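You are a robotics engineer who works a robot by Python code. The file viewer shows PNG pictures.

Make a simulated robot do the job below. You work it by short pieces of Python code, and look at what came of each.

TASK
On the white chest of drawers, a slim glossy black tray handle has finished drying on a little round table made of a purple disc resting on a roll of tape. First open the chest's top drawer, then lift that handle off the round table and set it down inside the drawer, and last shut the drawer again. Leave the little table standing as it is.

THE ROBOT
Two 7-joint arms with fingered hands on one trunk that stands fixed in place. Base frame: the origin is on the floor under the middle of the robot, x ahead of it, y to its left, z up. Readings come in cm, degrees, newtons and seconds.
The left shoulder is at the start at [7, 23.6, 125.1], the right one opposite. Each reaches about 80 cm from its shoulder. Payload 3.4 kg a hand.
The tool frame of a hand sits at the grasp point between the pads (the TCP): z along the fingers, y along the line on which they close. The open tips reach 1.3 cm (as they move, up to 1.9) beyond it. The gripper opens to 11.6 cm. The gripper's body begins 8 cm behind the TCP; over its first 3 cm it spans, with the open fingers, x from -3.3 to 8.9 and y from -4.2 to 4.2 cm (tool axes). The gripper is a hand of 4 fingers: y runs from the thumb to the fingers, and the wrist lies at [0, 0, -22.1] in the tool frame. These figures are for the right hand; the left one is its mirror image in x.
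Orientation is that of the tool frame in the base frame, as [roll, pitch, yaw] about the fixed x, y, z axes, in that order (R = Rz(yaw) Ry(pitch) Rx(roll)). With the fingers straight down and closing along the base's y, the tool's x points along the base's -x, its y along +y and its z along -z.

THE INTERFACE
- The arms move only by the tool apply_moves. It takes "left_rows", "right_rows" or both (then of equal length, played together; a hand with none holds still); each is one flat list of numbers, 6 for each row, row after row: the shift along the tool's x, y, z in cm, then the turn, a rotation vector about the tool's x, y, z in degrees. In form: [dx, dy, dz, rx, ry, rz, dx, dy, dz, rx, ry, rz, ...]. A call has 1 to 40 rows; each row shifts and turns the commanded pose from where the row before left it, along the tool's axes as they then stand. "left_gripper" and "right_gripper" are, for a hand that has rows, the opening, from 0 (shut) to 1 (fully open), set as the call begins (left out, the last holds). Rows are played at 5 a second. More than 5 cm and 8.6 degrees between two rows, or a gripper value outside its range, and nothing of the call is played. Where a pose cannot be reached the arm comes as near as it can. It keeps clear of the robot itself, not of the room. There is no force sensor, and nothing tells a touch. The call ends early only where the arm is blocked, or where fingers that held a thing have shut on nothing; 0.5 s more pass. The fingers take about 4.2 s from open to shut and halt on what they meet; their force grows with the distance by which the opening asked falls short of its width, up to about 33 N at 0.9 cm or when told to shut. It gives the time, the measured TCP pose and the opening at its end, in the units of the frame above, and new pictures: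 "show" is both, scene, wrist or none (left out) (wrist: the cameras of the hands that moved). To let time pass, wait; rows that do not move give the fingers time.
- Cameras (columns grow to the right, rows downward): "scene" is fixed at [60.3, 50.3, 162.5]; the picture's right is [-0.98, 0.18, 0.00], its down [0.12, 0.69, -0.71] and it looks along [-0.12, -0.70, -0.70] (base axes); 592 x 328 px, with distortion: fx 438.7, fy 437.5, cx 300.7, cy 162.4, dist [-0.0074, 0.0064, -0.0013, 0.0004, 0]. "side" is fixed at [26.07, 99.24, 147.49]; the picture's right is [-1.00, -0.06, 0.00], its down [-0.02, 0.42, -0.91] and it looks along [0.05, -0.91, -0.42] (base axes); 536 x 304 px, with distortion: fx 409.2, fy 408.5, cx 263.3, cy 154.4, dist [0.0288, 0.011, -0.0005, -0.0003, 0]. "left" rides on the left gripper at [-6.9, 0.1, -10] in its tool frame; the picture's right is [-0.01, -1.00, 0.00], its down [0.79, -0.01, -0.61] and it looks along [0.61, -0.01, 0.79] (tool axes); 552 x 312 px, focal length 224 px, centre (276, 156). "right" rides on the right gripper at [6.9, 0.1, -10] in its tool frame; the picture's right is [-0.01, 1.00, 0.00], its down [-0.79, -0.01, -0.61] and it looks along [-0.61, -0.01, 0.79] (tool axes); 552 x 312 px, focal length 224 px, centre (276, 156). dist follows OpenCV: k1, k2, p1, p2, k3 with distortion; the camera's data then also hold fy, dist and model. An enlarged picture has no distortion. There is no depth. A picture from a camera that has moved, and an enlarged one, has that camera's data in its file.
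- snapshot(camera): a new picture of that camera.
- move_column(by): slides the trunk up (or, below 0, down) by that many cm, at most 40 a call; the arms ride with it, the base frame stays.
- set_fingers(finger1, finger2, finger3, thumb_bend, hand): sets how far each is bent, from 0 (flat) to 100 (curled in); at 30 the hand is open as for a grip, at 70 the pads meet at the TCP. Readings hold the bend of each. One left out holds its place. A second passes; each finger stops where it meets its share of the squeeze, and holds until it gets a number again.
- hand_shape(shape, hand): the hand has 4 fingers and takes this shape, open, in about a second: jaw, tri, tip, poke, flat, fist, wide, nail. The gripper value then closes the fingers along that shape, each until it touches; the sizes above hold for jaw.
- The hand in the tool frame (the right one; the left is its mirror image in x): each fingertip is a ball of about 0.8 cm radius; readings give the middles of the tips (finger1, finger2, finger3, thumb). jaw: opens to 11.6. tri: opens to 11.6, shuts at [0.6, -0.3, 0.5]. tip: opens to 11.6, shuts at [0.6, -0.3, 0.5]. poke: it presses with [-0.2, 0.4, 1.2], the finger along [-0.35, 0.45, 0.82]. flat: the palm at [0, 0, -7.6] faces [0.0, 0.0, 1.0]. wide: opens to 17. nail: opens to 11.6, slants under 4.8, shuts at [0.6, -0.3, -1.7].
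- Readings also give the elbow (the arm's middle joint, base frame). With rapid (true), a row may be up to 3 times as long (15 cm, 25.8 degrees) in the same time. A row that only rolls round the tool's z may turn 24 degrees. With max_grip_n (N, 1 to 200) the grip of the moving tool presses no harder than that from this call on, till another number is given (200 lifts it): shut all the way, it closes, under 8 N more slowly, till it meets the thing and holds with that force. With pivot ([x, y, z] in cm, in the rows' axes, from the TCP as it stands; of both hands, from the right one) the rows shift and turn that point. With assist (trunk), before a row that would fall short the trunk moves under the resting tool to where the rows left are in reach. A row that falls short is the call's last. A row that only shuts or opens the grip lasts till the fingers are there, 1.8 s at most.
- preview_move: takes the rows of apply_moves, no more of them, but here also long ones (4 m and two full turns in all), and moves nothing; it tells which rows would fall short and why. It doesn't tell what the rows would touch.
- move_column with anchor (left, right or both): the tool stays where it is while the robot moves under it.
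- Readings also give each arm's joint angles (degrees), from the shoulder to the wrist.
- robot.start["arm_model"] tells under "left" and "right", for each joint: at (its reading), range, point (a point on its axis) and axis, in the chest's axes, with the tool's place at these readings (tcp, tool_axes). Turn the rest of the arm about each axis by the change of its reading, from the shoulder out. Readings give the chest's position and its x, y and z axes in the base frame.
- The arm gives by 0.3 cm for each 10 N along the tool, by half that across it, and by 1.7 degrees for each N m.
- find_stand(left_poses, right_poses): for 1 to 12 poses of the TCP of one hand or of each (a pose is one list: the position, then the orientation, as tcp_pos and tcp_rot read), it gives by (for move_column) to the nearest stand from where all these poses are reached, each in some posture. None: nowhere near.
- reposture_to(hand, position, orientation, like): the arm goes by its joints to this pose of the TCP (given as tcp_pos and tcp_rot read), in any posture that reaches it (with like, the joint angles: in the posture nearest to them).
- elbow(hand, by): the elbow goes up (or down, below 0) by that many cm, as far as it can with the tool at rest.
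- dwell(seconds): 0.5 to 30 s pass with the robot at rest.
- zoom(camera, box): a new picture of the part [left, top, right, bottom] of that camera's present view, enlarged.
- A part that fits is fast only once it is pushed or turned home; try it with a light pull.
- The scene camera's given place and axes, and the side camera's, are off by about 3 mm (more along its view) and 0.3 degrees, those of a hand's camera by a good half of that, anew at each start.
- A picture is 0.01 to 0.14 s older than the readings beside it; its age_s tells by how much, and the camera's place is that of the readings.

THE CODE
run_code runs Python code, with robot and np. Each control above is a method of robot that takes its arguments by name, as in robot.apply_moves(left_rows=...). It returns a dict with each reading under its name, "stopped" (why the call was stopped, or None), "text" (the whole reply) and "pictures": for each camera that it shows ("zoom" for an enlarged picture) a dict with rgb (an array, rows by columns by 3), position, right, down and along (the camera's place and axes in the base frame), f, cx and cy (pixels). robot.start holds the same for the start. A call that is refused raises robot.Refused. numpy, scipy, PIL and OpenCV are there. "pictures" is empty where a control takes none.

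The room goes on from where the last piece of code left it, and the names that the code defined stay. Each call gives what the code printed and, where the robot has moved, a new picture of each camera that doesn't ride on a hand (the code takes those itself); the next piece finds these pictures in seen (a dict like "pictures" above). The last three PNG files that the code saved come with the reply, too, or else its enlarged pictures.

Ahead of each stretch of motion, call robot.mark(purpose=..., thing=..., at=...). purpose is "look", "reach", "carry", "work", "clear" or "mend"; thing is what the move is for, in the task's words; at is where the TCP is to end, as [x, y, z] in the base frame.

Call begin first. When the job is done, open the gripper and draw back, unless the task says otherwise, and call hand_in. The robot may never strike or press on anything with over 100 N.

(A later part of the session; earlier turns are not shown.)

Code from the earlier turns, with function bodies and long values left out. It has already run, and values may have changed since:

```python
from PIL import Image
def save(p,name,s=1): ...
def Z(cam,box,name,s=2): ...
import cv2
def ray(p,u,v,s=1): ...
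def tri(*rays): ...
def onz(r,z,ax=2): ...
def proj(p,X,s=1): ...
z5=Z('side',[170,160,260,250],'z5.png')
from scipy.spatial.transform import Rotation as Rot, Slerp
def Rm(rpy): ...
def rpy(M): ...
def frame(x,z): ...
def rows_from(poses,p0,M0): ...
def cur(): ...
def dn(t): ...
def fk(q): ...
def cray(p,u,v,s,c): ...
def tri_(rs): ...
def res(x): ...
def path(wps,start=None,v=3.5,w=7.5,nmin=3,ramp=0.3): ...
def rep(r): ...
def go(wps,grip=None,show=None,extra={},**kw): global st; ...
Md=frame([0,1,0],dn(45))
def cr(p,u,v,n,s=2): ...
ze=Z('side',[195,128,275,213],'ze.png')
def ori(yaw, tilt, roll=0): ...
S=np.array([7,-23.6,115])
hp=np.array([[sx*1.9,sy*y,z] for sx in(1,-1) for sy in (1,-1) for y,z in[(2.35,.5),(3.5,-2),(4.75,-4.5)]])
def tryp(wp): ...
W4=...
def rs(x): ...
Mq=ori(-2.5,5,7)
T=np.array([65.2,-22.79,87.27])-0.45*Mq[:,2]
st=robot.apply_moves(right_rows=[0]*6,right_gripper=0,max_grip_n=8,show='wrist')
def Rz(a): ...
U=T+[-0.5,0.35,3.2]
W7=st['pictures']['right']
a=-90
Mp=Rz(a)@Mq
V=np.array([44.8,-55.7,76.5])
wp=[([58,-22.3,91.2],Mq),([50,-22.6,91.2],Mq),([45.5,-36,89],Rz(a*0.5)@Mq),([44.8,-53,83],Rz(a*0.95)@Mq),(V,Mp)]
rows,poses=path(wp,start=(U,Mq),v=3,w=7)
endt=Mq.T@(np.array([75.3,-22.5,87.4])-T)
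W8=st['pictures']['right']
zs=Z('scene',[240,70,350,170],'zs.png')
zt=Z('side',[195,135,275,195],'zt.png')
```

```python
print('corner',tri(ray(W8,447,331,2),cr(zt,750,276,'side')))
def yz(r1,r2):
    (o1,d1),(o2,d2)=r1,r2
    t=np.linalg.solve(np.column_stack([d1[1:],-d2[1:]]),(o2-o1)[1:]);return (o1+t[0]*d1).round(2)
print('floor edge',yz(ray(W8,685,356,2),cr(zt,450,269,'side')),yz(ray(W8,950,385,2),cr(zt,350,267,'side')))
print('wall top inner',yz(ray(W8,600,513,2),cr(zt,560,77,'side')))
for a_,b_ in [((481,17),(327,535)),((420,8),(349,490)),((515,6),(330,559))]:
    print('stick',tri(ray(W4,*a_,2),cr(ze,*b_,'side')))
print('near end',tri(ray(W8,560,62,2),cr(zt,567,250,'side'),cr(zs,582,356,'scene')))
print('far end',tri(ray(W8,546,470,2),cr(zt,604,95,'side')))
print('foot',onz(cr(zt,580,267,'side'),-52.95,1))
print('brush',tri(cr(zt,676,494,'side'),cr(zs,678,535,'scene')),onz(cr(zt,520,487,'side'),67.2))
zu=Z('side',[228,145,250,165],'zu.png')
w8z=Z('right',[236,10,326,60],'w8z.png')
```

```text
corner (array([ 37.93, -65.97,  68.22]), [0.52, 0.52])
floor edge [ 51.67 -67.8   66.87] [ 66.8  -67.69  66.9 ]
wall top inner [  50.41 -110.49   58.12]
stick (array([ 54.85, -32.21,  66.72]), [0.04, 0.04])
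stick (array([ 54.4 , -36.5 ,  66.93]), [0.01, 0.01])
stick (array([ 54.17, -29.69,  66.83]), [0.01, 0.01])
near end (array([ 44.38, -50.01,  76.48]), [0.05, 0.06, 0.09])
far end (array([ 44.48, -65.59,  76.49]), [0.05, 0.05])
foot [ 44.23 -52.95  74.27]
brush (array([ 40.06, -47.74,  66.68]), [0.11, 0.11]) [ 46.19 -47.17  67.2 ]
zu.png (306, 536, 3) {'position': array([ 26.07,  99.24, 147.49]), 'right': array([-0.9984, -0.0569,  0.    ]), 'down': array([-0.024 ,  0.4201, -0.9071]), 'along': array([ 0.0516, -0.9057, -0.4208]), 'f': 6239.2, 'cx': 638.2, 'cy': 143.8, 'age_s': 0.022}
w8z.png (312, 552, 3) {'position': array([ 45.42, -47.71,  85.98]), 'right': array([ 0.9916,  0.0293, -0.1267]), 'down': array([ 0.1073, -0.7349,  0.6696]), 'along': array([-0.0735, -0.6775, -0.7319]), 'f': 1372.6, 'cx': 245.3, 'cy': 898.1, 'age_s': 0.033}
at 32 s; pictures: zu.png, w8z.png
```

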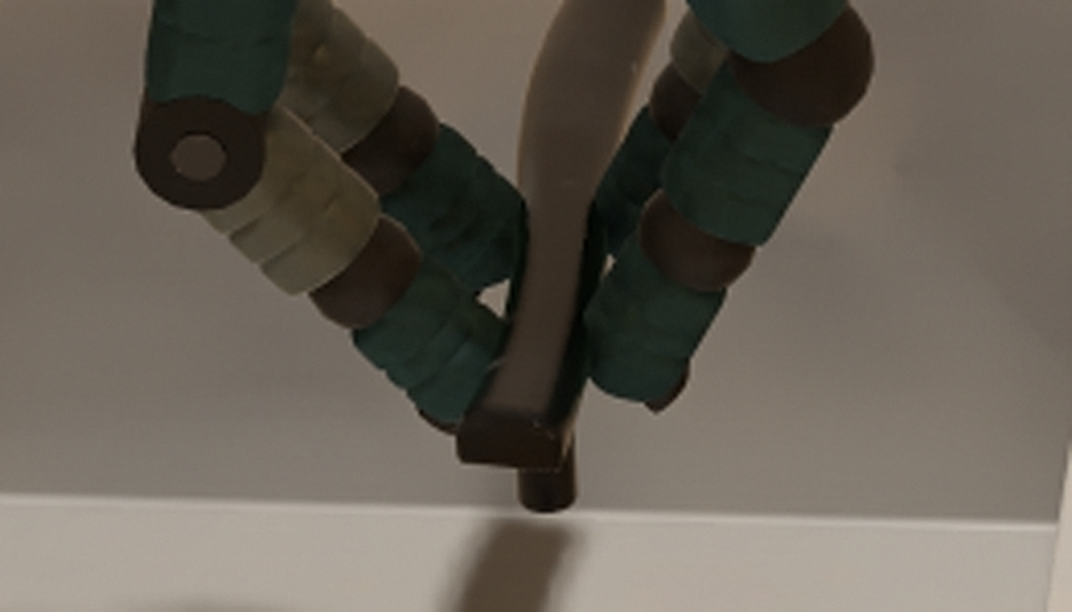

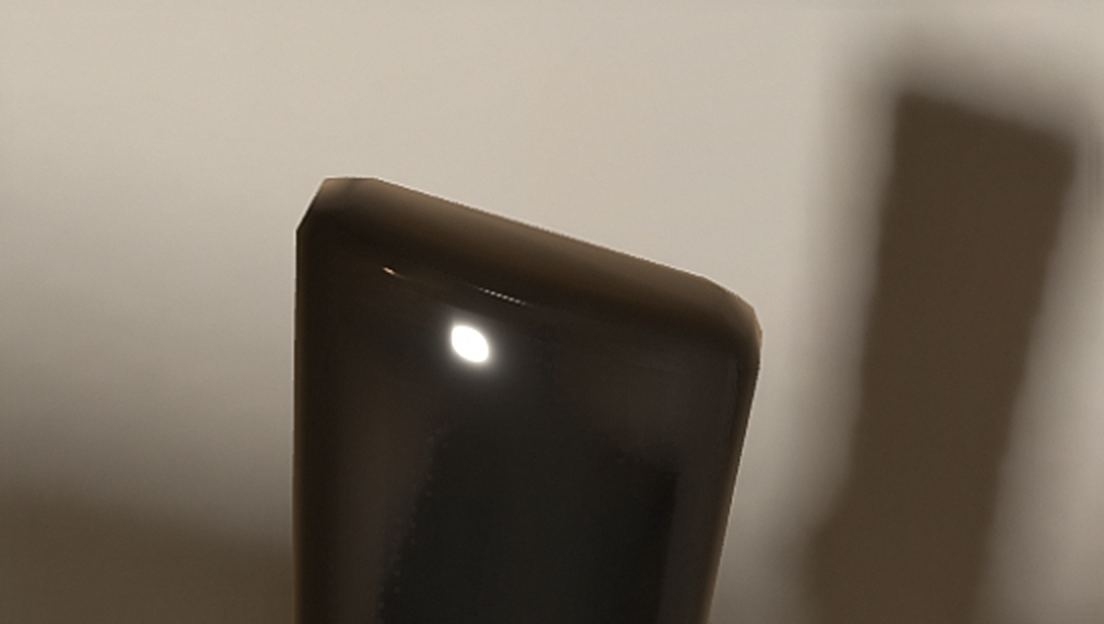

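```python
D=V+[0.2,0,-7.55]
robot.mark(purpose='carry',thing='the black tray handle',at=[44.7,-55.7,69.05])
r=go([(D,Mp)],start=(V,Mp),v=1.3,show='wrist')
W9=st['pictures']['right'];save(W9,'w9.png',2)
zu=Z('side',[222,160,256,186],'zu.png')
zs=Z('scene',[262,120,312,160],'zs.png')
```

```text
9 rows
t 34.0 stopped None
  right_tcp_pos [44.51, -55.59, 69.11]
  right_tcp_rot [-172.8, 5.0, 92.6]
  right_width 1.05
  right_bend [68.0, 67.0, 67.0, 66.0]
  right_fingertips [[1.97, 1.2, 0.34], [-1.93, 1.25, 0.55], [-1.85, -1.2, 0.54], [1.98, -1.22, 0.46]]
  right_joint angles [35.9, 49.1, -34.8, 45.6, -126.6, 79.2, 163.6]
  right_elbow [20.11, -43.13, 101.1]
  chest position [0.29, -0.24, 115.16]
zu.png (306, 536, 3) {'position': array([ 26.07,  99.24, 147.49]), 'right': array([-0.9984, -0.0569,  0.    ]), 'down': array([-0.024 ,  0.4201, -0.9071]), 'along': array([ 0.0516, -0.9057, -0.4208]), 'f': 4824.7, 'cx': 554.2, 'cy': -66.7, 'age_s': 0.041}
zs.png (328, 592, 3) {'position': array([ 60.3,  50.3, 162.5]), 'right': array([-0.9845,  0.1757,  0.    ]), 'down': array([ 0.1238,  0.6939, -0.7093]), 'along': array([-0.1246, -0.6983, -0.7049]), 'f': 3589.7, 'cx': 408.2, 'cy': 347.5, 'age_s': 0.028}
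at 34 s; pictures: scene, side, w9.png, zu.png, zs.png
```

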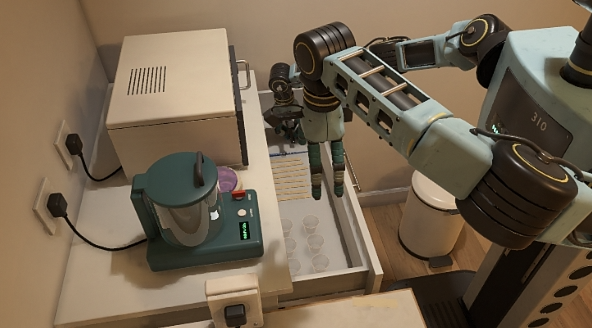

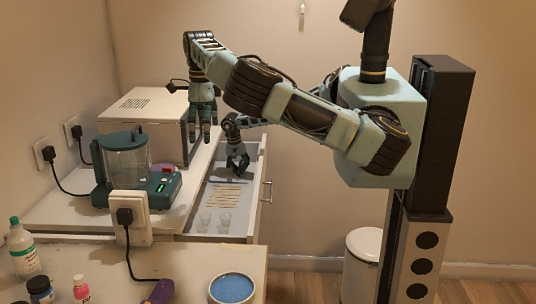

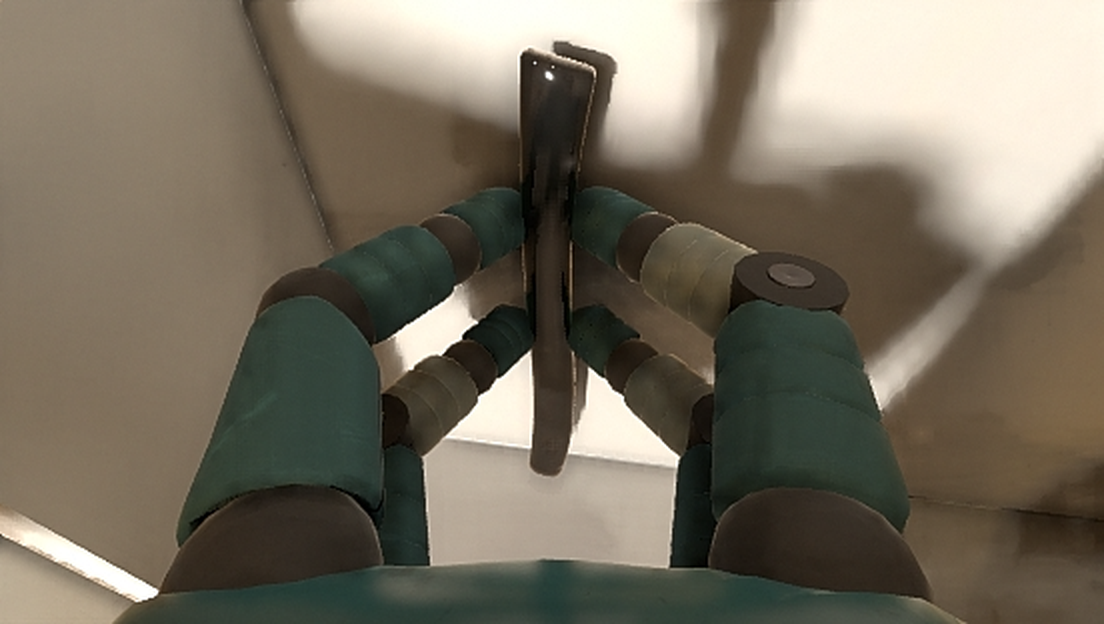

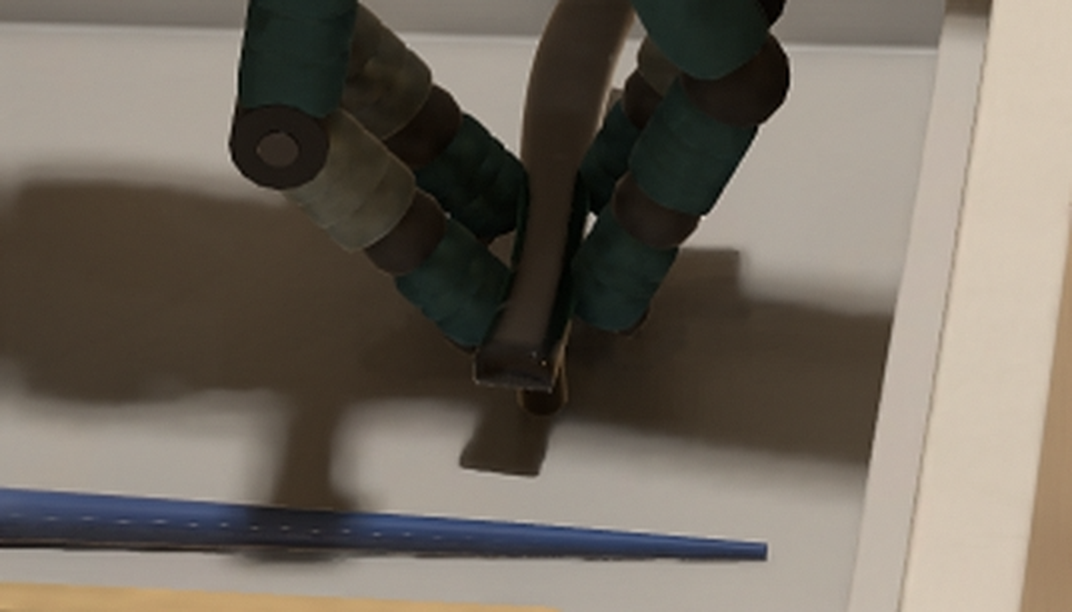

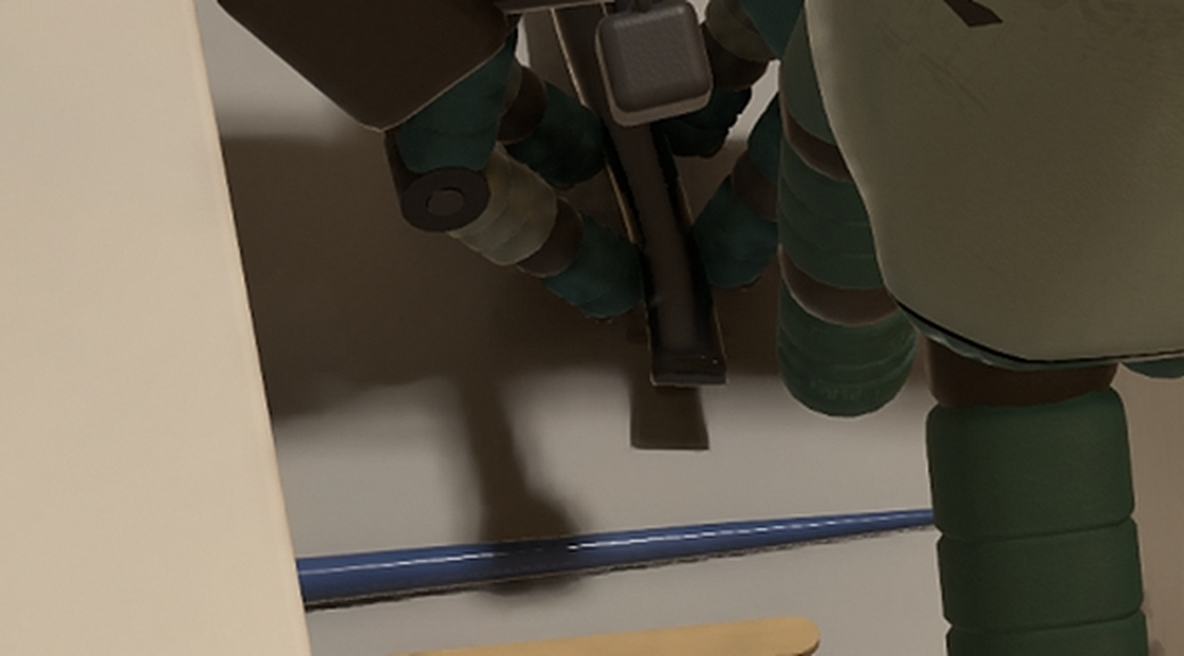

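```python
print('shadow',tri(cr(zu,460,467,'side'),ray(W9,617,58,2)),tri(cr(zu,539,477,'side'),ray(W9,553,39,2)))
print('shadow sc',tri(cr(zs,631,446,'scene'),ray(W9,617,58,2)),tri(cr(zs,709,449,'scene'),ray(W9,553,39,2)))
print('end',tri(cr(zu,514,367,'side'),ray(W9,560,62,2)),tri(cr(zs,688,373,'scene'),ray(W9,560,62,2)))
print('foot',onz(cr(zu,541,405,'side'),-52.8,1))
print('edge wrist-wrist',yz(ray(W8,685,356,2),ray(W9,630,460,2)),yz(cr(zu,200,31,'side'),ray(W9,630,460,2)))
c=np.concatenate([W[ 'rgb'][10:250,235:315] for W in (W7,W8,W9)],1)
Image.fromarray(c.astype(np.uint8)).resize((c.shape[1]*4,c.shape[0]*4),Image.LANCZOS).save('c.png')
```

```text
shadow (array([ 45.67, -50.43,  66.79]), [0.06, 0.06]) (array([ 44.21, -50.12,  66.8 ]), [0.03, 0.03])
shadow sc (array([ 45.71, -50.4 ,  66.91]), [0.01, 0.01]) (array([ 44.23, -50.1 ,  66.85]), [0.02, 0.02])
end (array([ 44.6 , -50.06,  69.  ]), [0.05, 0.05]) (array([ 44.63, -50.06,  68.96]), [0.02, 0.02])
foot [ 44.43 -52.8   66.82]
edge wrist-wrist [ 51.79 -68.17  66.51] [ 52.51 -66.82  67.3 ]
at 34 s; pictures: c.png
```

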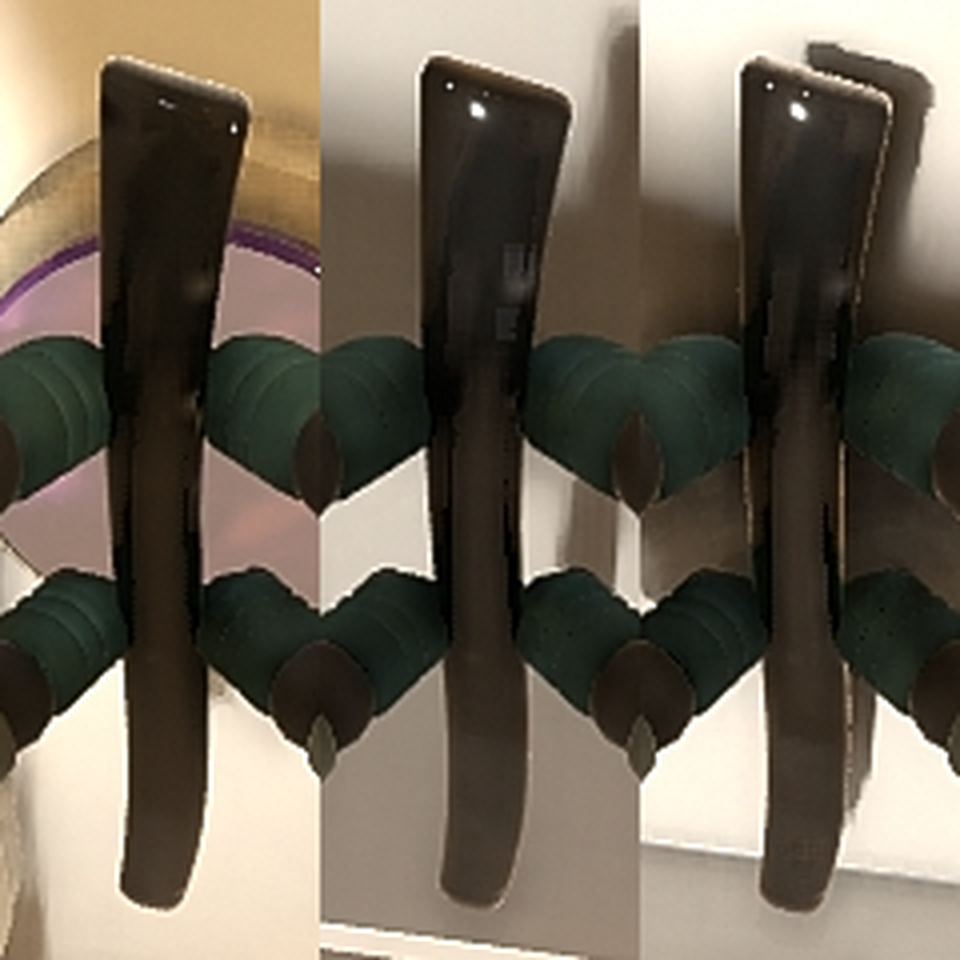

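```python
robot.mark(purpose='clear',thing='the black tray handle',at=[44.5,-55.4,76])
st=robot.apply_moves(right_rows=[0]*6,right_gripper=0.27,show='wrist');rep(st)
save(st['pictures']['right'],'w10.png',2)
zu=Z('side',[222,160,256,186],'zu.png')
zv=Z('side',[250,172,290,208],'zv.png')
print('post',onz(cr(zt,815,489,'side'),-39.93,1),'bar',onz(cr(zt,912,460,'side'),-41.93,1),tri(cr(zt,912,460,'side'),cr(Z('scene',[240,70,350,170],'tmp.jpg'),919,517,'scene')))
H2=np.array([30.15,-33.45,71.35]);G4=H2-0.4*Md[:,2];pre2=G4-3.2*Md[:,2]
p,M=cur()
wpB=[(p+[0,0.3,5],M),([42,-53,82],ori(88,0,2)),([34,-46,84],ori(88,12,-5)),([28.2,-39.5,79.5],ori(90,27,-7)),(pre2,Md)]
rows,poses=path(wpB,v=3,w=7)
out=[]
for q,N in poses:
    X=q+hp@N.T
    dfront=np.min(np.hypot(np.maximum(0,np.maximum(34-X[:,0],X[:,0]-35.7)),np.maximum(0,X[:,2]-79.2)))-1
    out.append((np.linalg.norm(q-22.1*N[:,2]-S),dfront,np.min(np.hypot(X[:,0]-30.2,X[:,2]-71.35))-1.4))
print(np.array(out).T.round(1))
print(robot.preview_move(right_rows=rows+rows_from([(G4,Md),(G4+[21,0,0],Md)],pre2,Md))['text'])
```

```text
t 35.7 stopped None
  right_tcp_pos [44.71, -55.63, 69.07]
  right_tcp_rot [-172.8, 5.0, 92.6]
  right_width 3.15
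  right_bend [59.0, 59.0, 59.0, 59.0]
  right_fingertips [[1.94, 2.35, 0.38], [-1.86, 2.37, 0.52], [-1.9, -2.41, 0.51], [1.88, -2.41, 0.52]]
  right_joint angles [35.8, 49.0, -34.8, 45.6, -126.6, 79.2, 163.6]
  right_elbow [20.11, -43.13, 101.1]
  chest position [0.31, -0.27, 115.15]
zu.png (306, 536, 3) {'position': array([ 26.07,  99.24, 147.49]), 'right': array([-0.9984, -0.0569,  0.    ]), 'down': array([-0.024 ,  0.4201, -0.9071]), 'along': array([ 0.0516, -0.9057, -0.4208]), 'f': 4824.7, 'cx': 554.2, 'cy': -66.7, 'age_s': 0.043}
zv.png (306, 536, 3) {'position': array([ 26.07,  99.24, 147.49]), 'right': array([-0.9984, -0.0569,  0.    ]), 'down': array([-0.024 ,  0.4201, -0.9071]), 'along': array([ 0.0516, -0.9057, -0.4208]), 'f': 3483.4, 'cx': 210.9, 'cy': -150.5, 'age_s': 0.043}
tmp.jpg (328, 592, 3) {'position': array([ 60.3,  50.3, 162.5]), 'right': array([-0.9845,  0.1757,  0.    ]), 'down': array([ 0.1238,  0.6939, -0.7093]), 'along': array([-0.1246, -0.6983, -0.7049]), 'f': 1435.9, 'cx': 314.6, 'cy': 303.1, 'age_s': 0.03}
post [ 33.94 -39.93  71.43] bar [ 30.33 -41.93  71.71] (array([ 30.26, -41.24,  72.13]), [0.07, 0.07])
[[55.6 54.9 53.9 52.4 50.2 47.5 44.2 41.  37.8 34.6 31.5 29.  27.3 26.4
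  26.1 26.7 27.5 27.8]
 [ 3.8  3.8  3.8  3.9  4.   3.7  2.8  2.5  2.7  3.2  3.2  2.4  2.4  2.7
   3.   3.3  3.4  3.4]
 [ 9.3  9.8 10.6 11.2 11.8 12.4 12.  11.4 10.7 10.3  9.4  8.2  6.9  5.4
   3.9  3.   2.6  2.5]]
every row is in reach
right fingertips at the last pose, as now bent (base frame): [[52.8, -31.5, 73.1], [52.9, -35.3, 73.1], [49.5, -35.3, 69.7], [49.5, -31.5, 69.7]]
at 36 s; pictures: scene, side, w10.png, zu.png, zv.png
```

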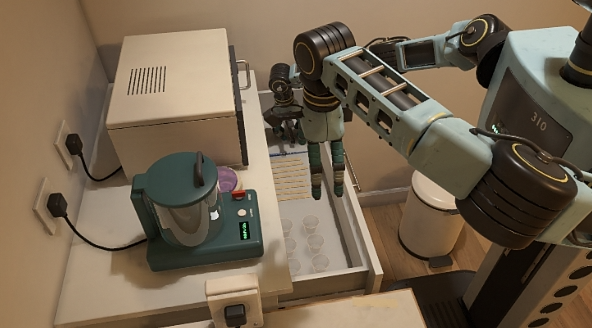

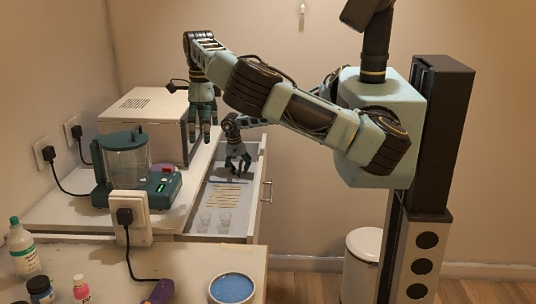

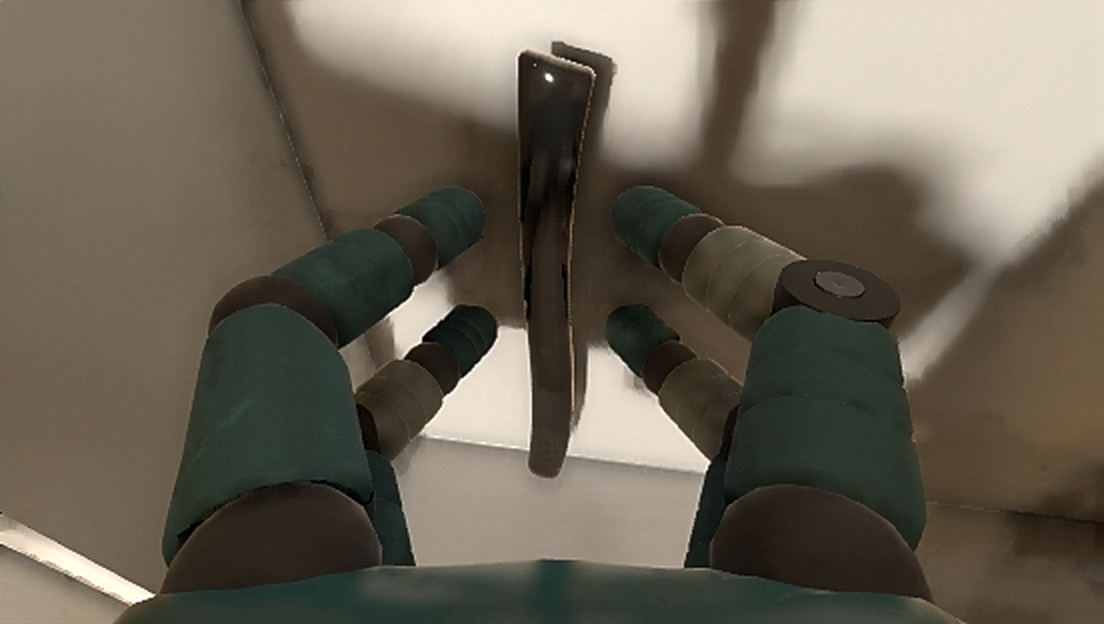

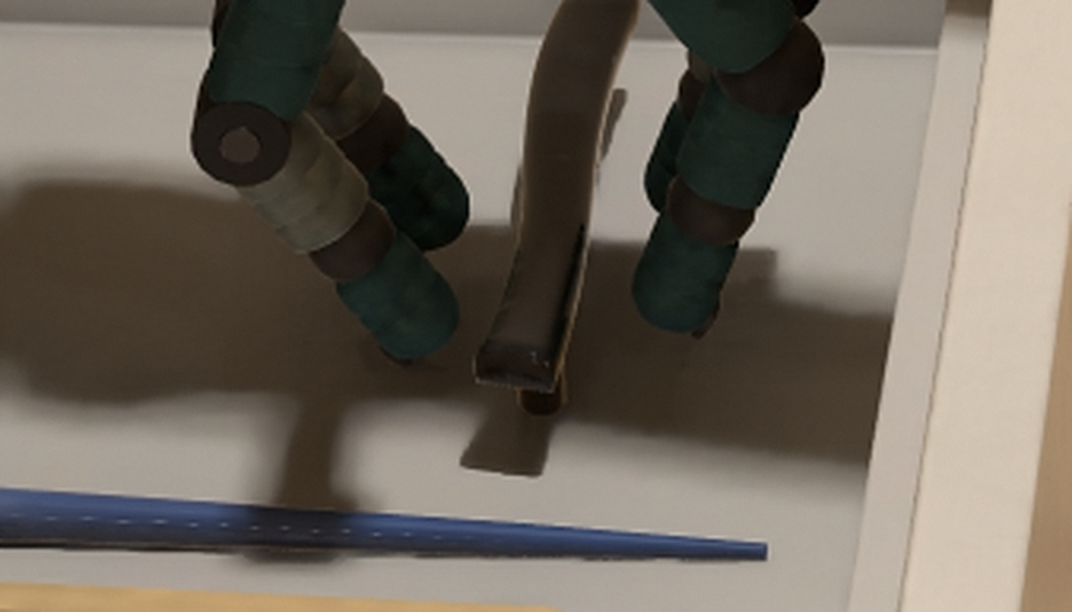

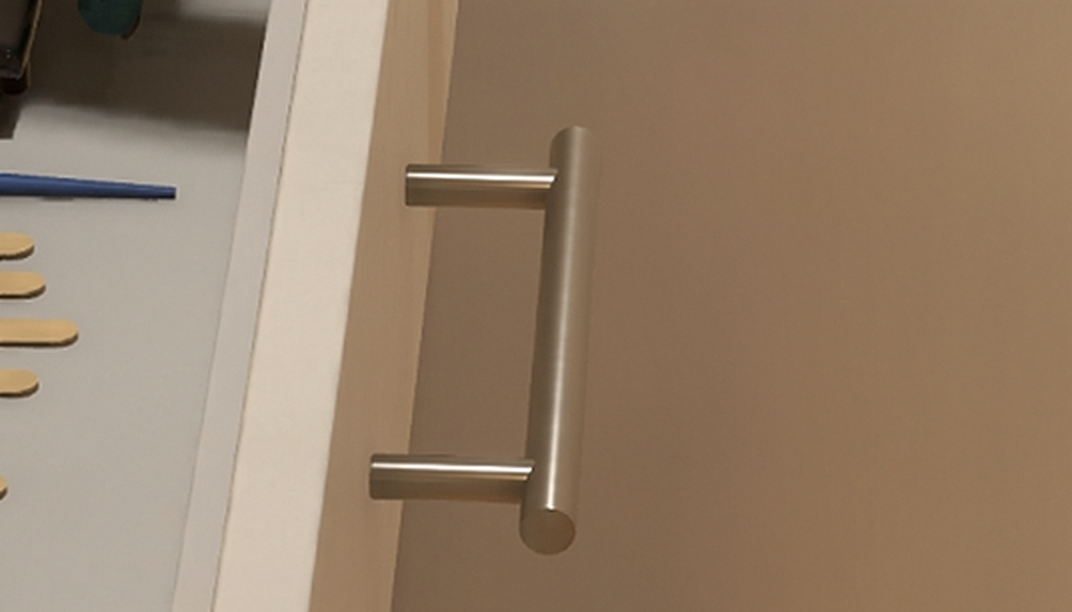

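```python
b1=onz(cr(zv,548,531,'side'),-25.05,1);b0=onz(cr(z5,513,281,'side'),-25.05,1);print(b0,b1,b0-b1)
print(onz(cr(z5,492,145,'side'),-39.93,1),onz(cr(zv,409,185,'side'),-39.93,1))
robot.mark(purpose='reach',thing="the top drawer's handle",at=G4.round(2).tolist())
r=go(wpB,v=3,w=7,show='wrist')
W11=st['pictures']['right'];save(W11,'w11.png',2)
zv=Z('side',[215,145,305,215],'zv.png')
```

```text
[ 51.15 -25.05  71.59] [ 30.15 -25.05  71.49] [21.   0.   0.1]
[ 54.89 -39.93  71.5 ] [ 33.88 -39.93  71.42]
18 rows
t 40.8 stopped None
  right_tcp_pos [27.62, -33.46, 73.94]
  right_tcp_rot [135.1, -0.2, 90.1]
  right_width 3.13
  right_bend [59.0, 59.0, 59.0, 59.0]
  right_fingertips [[1.94, 2.35, 0.38], [-1.86, 2.37, 0.52], [-1.9, -2.41, 0.51], [1.88, -2.41, 0.52]]
  right_joint angles [-55.8, -11.0, 26.1, 134.5, -135.6, 41.8, 138.2]
  right_elbow [-14.09, -19.56, 98.12]
  chest position [0.19, -0.02, 115.1]
zv.png (306, 536, 3) {'position': array([ 26.07,  99.24, 147.49]), 'right': array([-0.9984, -0.0569,  0.    ]), 'down': array([-0.024 ,  0.4201, -0.9071]), 'along': array([ 0.0516, -0.9057, -0.4208]), 'f': 1787.8, 'cx': 282.2, 'cy': 41.1, 'age_s': 0.017}
at 41 s; pictures: scene, side, w11.png, zv.png
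```

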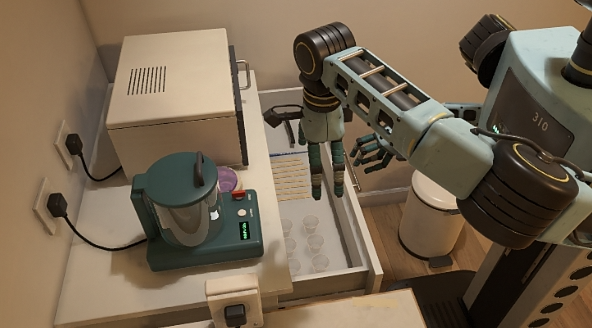

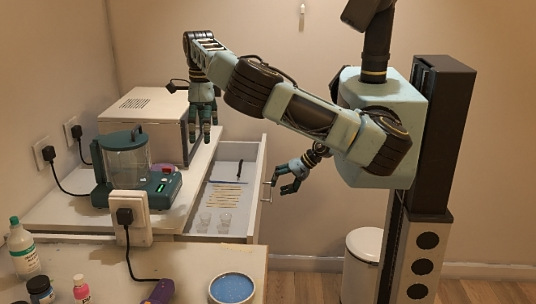

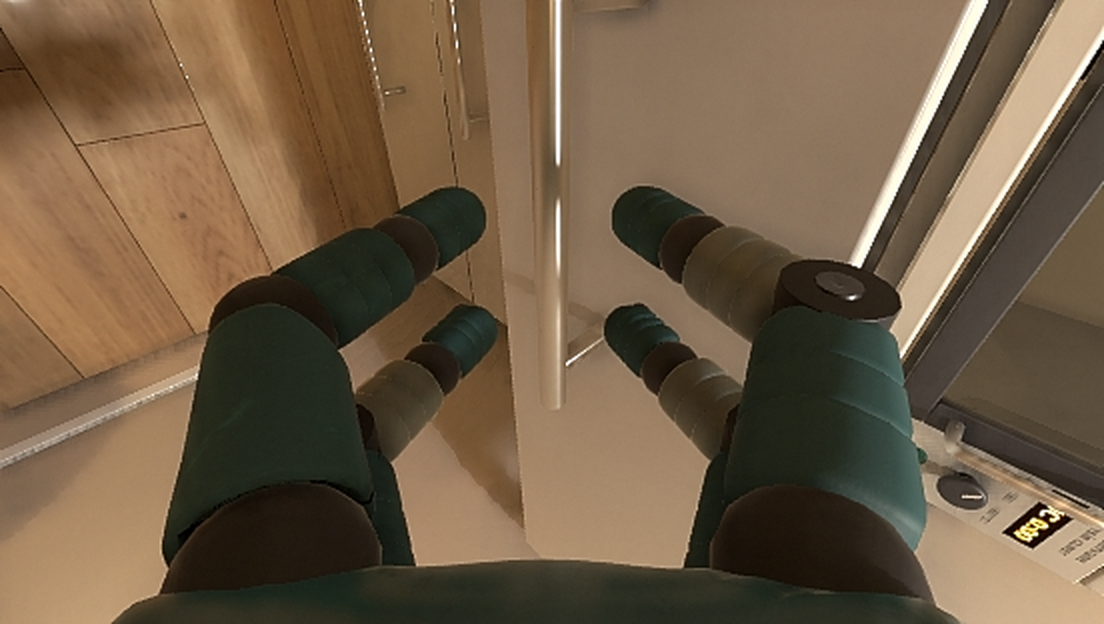

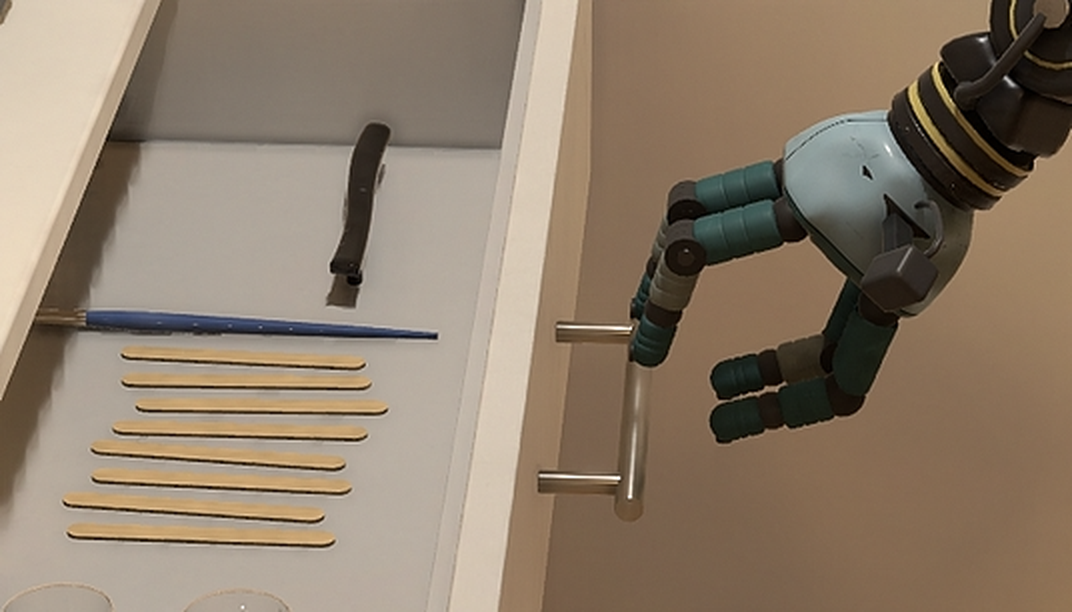

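```python
H2=np.array([30.1,-33.45,71.33]);G4=H2-0.55*Md[:,2]
r=go([(G4,Md)],v=1.5)
st=robot.apply_moves(right_rows=[0]*6,right_gripper=0,max_grip_n=18,show='wrist');rep(st)
save(st['pictures']['right'],'w12.png',2)
zv=Z('side',[215,145,305,215],'zv.png')
```

```text
3 rows
t 41.8 stopped None
  right_tcp_pos [29.72, -33.57, 71.77]
  right_tcp_rot [135.1, -0.2, 90.1]
  right_width 3.13
  right_bend [59.0, 59.0, 59.0, 59.0]
  right_fingertips [[1.94, 2.35, 0.38], [-1.86, 2.37, 0.52], [-1.9, -2.41, 0.51], [1.88, -2.41, 0.52]]
  right_joint angles [-49.8, -10.6, 25.2, 129.0, -138.5, 41.7, 138.2]
  right_elbow [-11.97, -19.83, 95.67]
  chest position [0.2, -0.03, 115.11]
t 43.5 stopped None
  right_tcp_pos [29.71, -33.55, 71.79]
  right_tcp_rot [135.1, -0.1, 90.1]
  right_width 0.73
  right_bend [67.0, 67.0, 69.0, 68.0]
  right_fingertips [[1.89, 1.19, 0.38], [-1.9, 1.24, 0.36], [-1.93, -0.94, 0.51], [1.86, -0.88, 0.34]]
  right_joint angles [-49.8, -10.7, 25.2, 129.1, -138.7, 41.7, 138.3]
  right_elbow [-12.28, -19.5, 95.77]
  chest position [0.2, -0.01, 115.1]
zv.png (306, 536, 3) {'position': array([ 26.07,  99.24, 147.49]), 'right': array([-0.9984, -0.0569,  0.    ]), 'down': array([-0.024 ,  0.4201, -0.9071]), 'along': array([ 0.0516, -0.9057, -0.4208]), 'f': 1787.8, 'cx': 282.2, 'cy': 41.1, 'age_s': 0.02}
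at 44 s; pictures: scene, side, w12.png, zv.png
```

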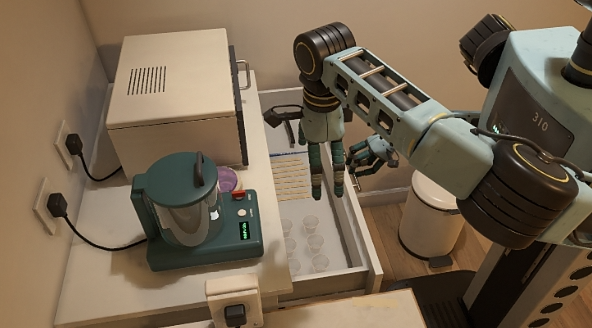

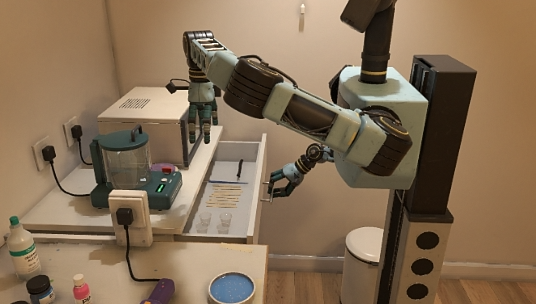

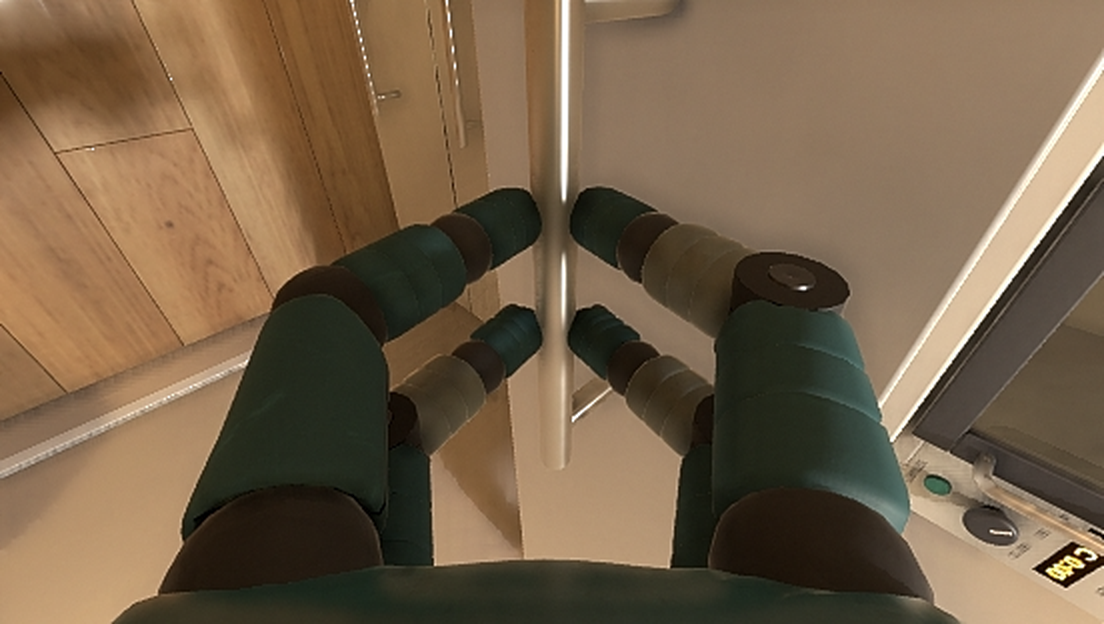

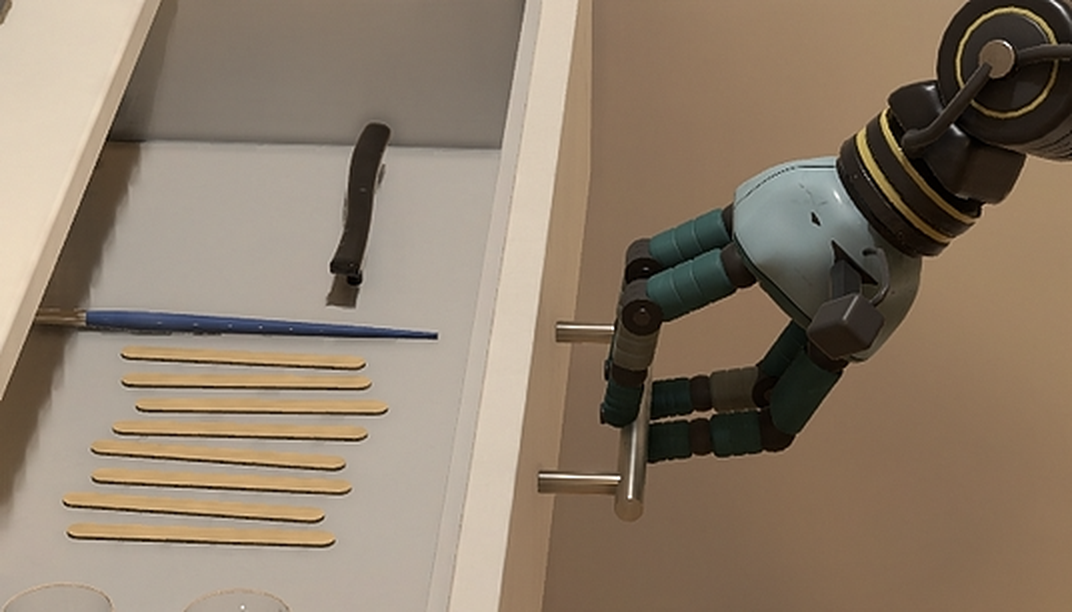

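```python
G5=G4+[21.2,0,0]
robot.mark(purpose='work',thing='the top drawer',at=G5.round(2).tolist())
n=24
rows=rows_from([(G4+(G5-G4)*(1-np.cos(np.pi*k/n))/2,Md) for k in range(1,n+1)],G4,Md)
pv=robot.preview_move(right_rows=rows)['text'];print(pv)
if pv.startswith('every'):
    st=robot.apply_moves(right_rows=rows,show='wrist');rep(st)
    save(st['pictures']['right'],'w13.png',2)
    z5b=Z('side',[170,160,260,250],'z5b.png')
    zv=Z('side',[165,215,205,245],'zv.png')
```

```text
every row is in reach
right fingertips at the last pose, as now bent (base frame): [[52.0, -31.6, 72.4], [52.0, -35.4, 72.4], [50.6, -35.4, 70.8], [50.6, -31.6, 70.9]]
t 48.6 stopped None
  right_tcp_pos [50.65, -33.54, 71.91]
  right_tcp_rot [134.8, 0.0, 89.9]
  right_width 0.79
  right_bend [67.0, 67.0, 69.0, 68.0]
  right_fingertips [[1.89, 1.19, 0.38], [-1.9, 1.24, 0.36], [-1.95, -0.87, 0.48], [1.86, -0.88, 0.34]]
  right_joint angles [-6.6, -5.2, 21.2, 103.2, -163.4, 53.5, 152.6]
  right_elbow [6.29, -22.41, 87.67]
  chest position [0.14, -0.1, 115.05]
z5b.png (306, 536, 3) {'position': array([ 26.07,  99.24, 147.49]), 'right': array([-0.9984, -0.0569,  0.    ]), 'down': array([-0.024 ,  0.4201, -0.9071]), 'along': array([ 0.0516, -0.9057, -0.4208]), 'f': 1393.4, 'cx': 432.0, 'cy': -19.3, 'age_s': 0.044}
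zv.png (306, 536, 3) {'position': array([ 26.07,  99.24, 147.49]), 'right': array([-0.9984, -0.0569,  0.    ]), 'down': array([-0.024 ,  0.4201, -0.9071]), 'along': array([ 0.0516, -0.9057, -0.4208]), 'f': 4176.3, 'cx': 1064.9, 'cy': -618.4, 'age_s': 0.044}
at 49 s; pictures: scene, side, w13.png, z5b.png, zv.png
```

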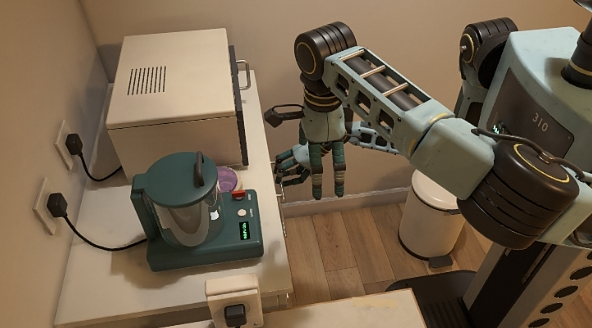

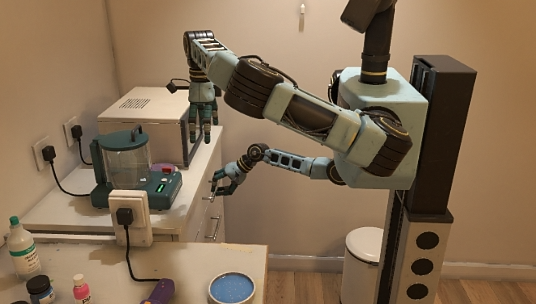

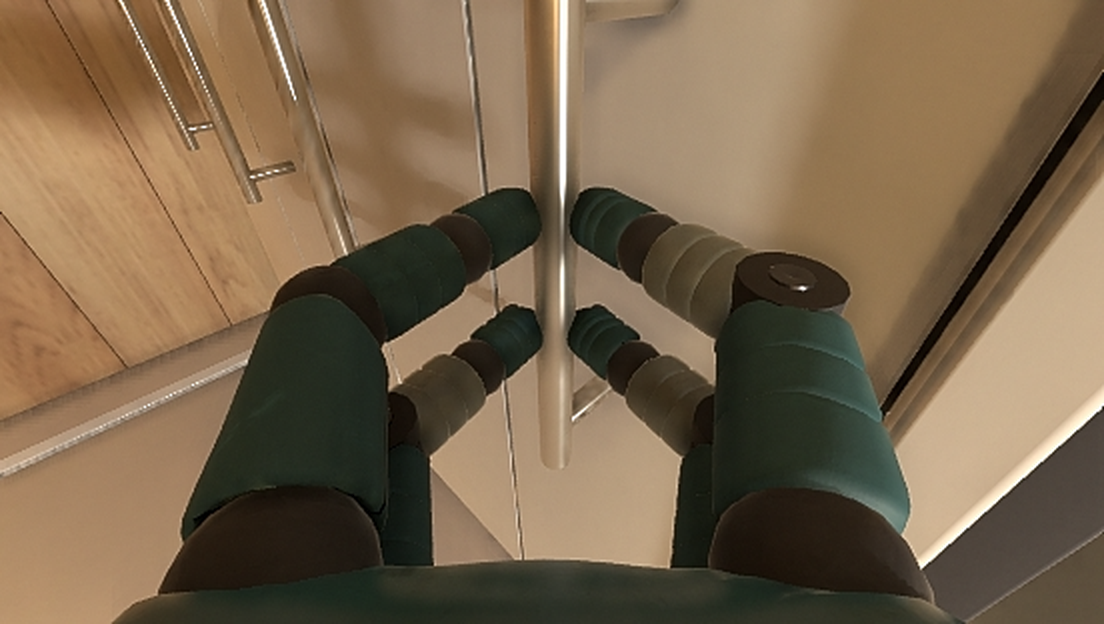

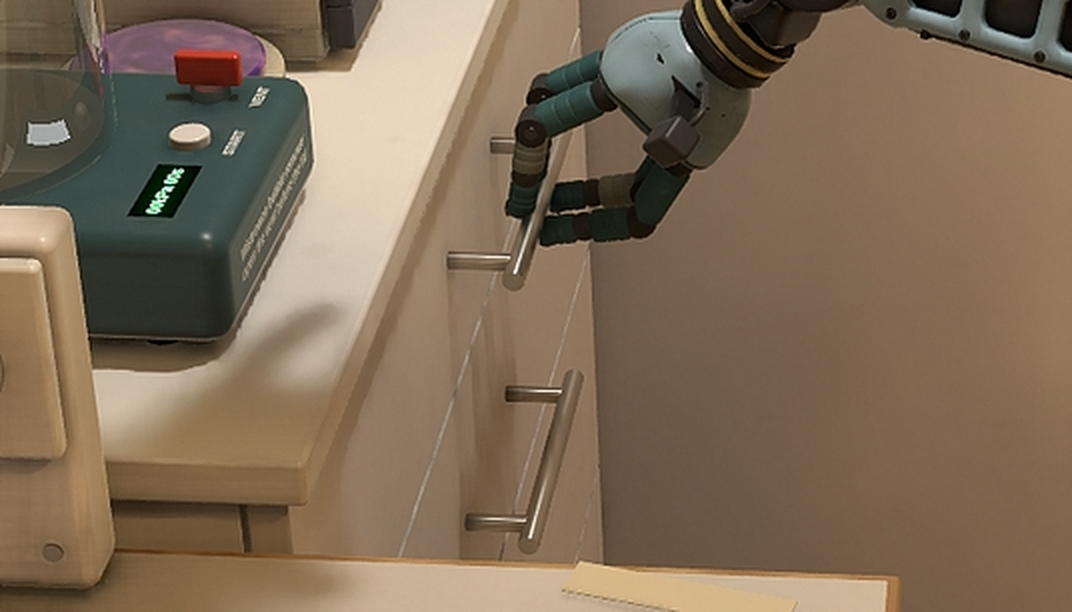

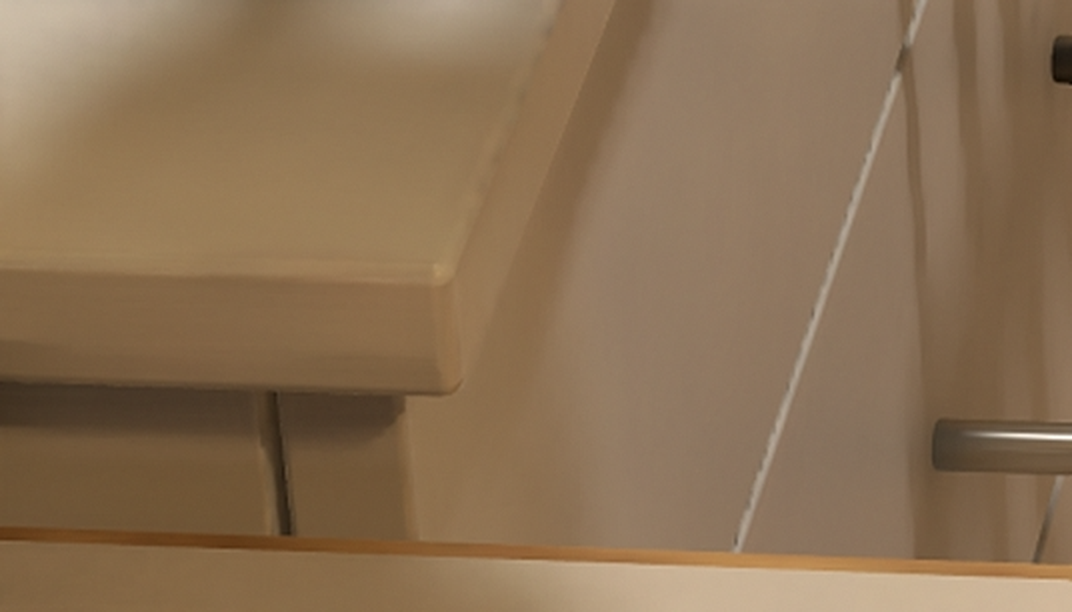

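```python
F=G5+[-10,0,7]
robot.mark(purpose='clear',thing="the top drawer's handle",at=F.round(2).tolist())
rows,_=path([(G5-3.5*Md[:,2],Md),(F,Md)],start=(G5,Md),v=2)
rows=[0.]*18+rows
pv=robot.preview_move(right_rows=rows)['text'];print(pv)
if pv.startswith('every'):
    st=robot.apply_moves(right_rows=rows,right_gripper=0.6);rep(st)
    z5c=Z('side',[170,160,260,250],'z5c.png')
    z1c=Z('scene',[200,160,272,200],'z1c.png')
    g=lambda z,b:cv2.cvtColor(z['rgb'].astype(np.uint8),cv2.COLOR_RGB2GRAY)[b[1]:b[3],b[0]:b[2]].astype(np.float32)
    print('drawer handle shift px',cv2.phaseCorrelate(g(z5,(215,55,290,150)),g(z5c,(215,55,290,150))))
```

```text
every row is in reach
right fingertips at the last pose, as now bent (base frame): [[42.0, -31.6, 79.3], [42.0, -35.4, 79.4], [40.5, -35.4, 77.9], [40.5, -31.6, 77.9]]
t 52.4 stopped None
  right_tcp_pos [40.86, -33.39, 78.72]
  right_tcp_rot [134.7, 0.0, 90.0]
  right_width 6.94
  right_bend [46.0, 46.0, 46.0, 46.0]
  right_fingertips [[1.98, 4.36, 0.45], [-1.87, 4.35, 0.51], [-1.92, -4.3, 0.52], [1.86, -4.3, 0.49]]
  right_joint angles [-25.0, -9.2, 24.5, 131.4, -157.7, 63.8, 152.5]
  right_elbow [-2.11, -20.34, 89.21]
  chest position [0.17, -0.09, 115.13]
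z5c.png (306, 536, 3) {'position': array([ 26.07,  99.24, 147.49]), 'right': array([-0.9984, -0.0569,  0.    ]), 'down': array([-0.024 ,  0.4201, -0.9071]), 'along': array([ 0.0516, -0.9057, -0.4208]), 'f': 1393.4, 'cx': 432.0, 'cy': -19.3, 'age_s': 0.032}
z1c.png (328, 592, 3) {'position': array([ 60.3,  50.3, 162.5]), 'right': array([-0.9845,  0.1757,  0.    ]), 'down': array([ 0.1238,  0.6939, -0.7093]), 'along': array([-0.1246, -0.6983, -0.7049]), 'f': 3582.4, 'cx': 824.4, 'cy': 19.4, 'age_s': 0.019}
drawer handle shift px ((0.5328392365587717, 0.15983922090202185), 0.9118096219168769)
at 52 s; pictures: scene, side, z5c.png, z1c.png
```

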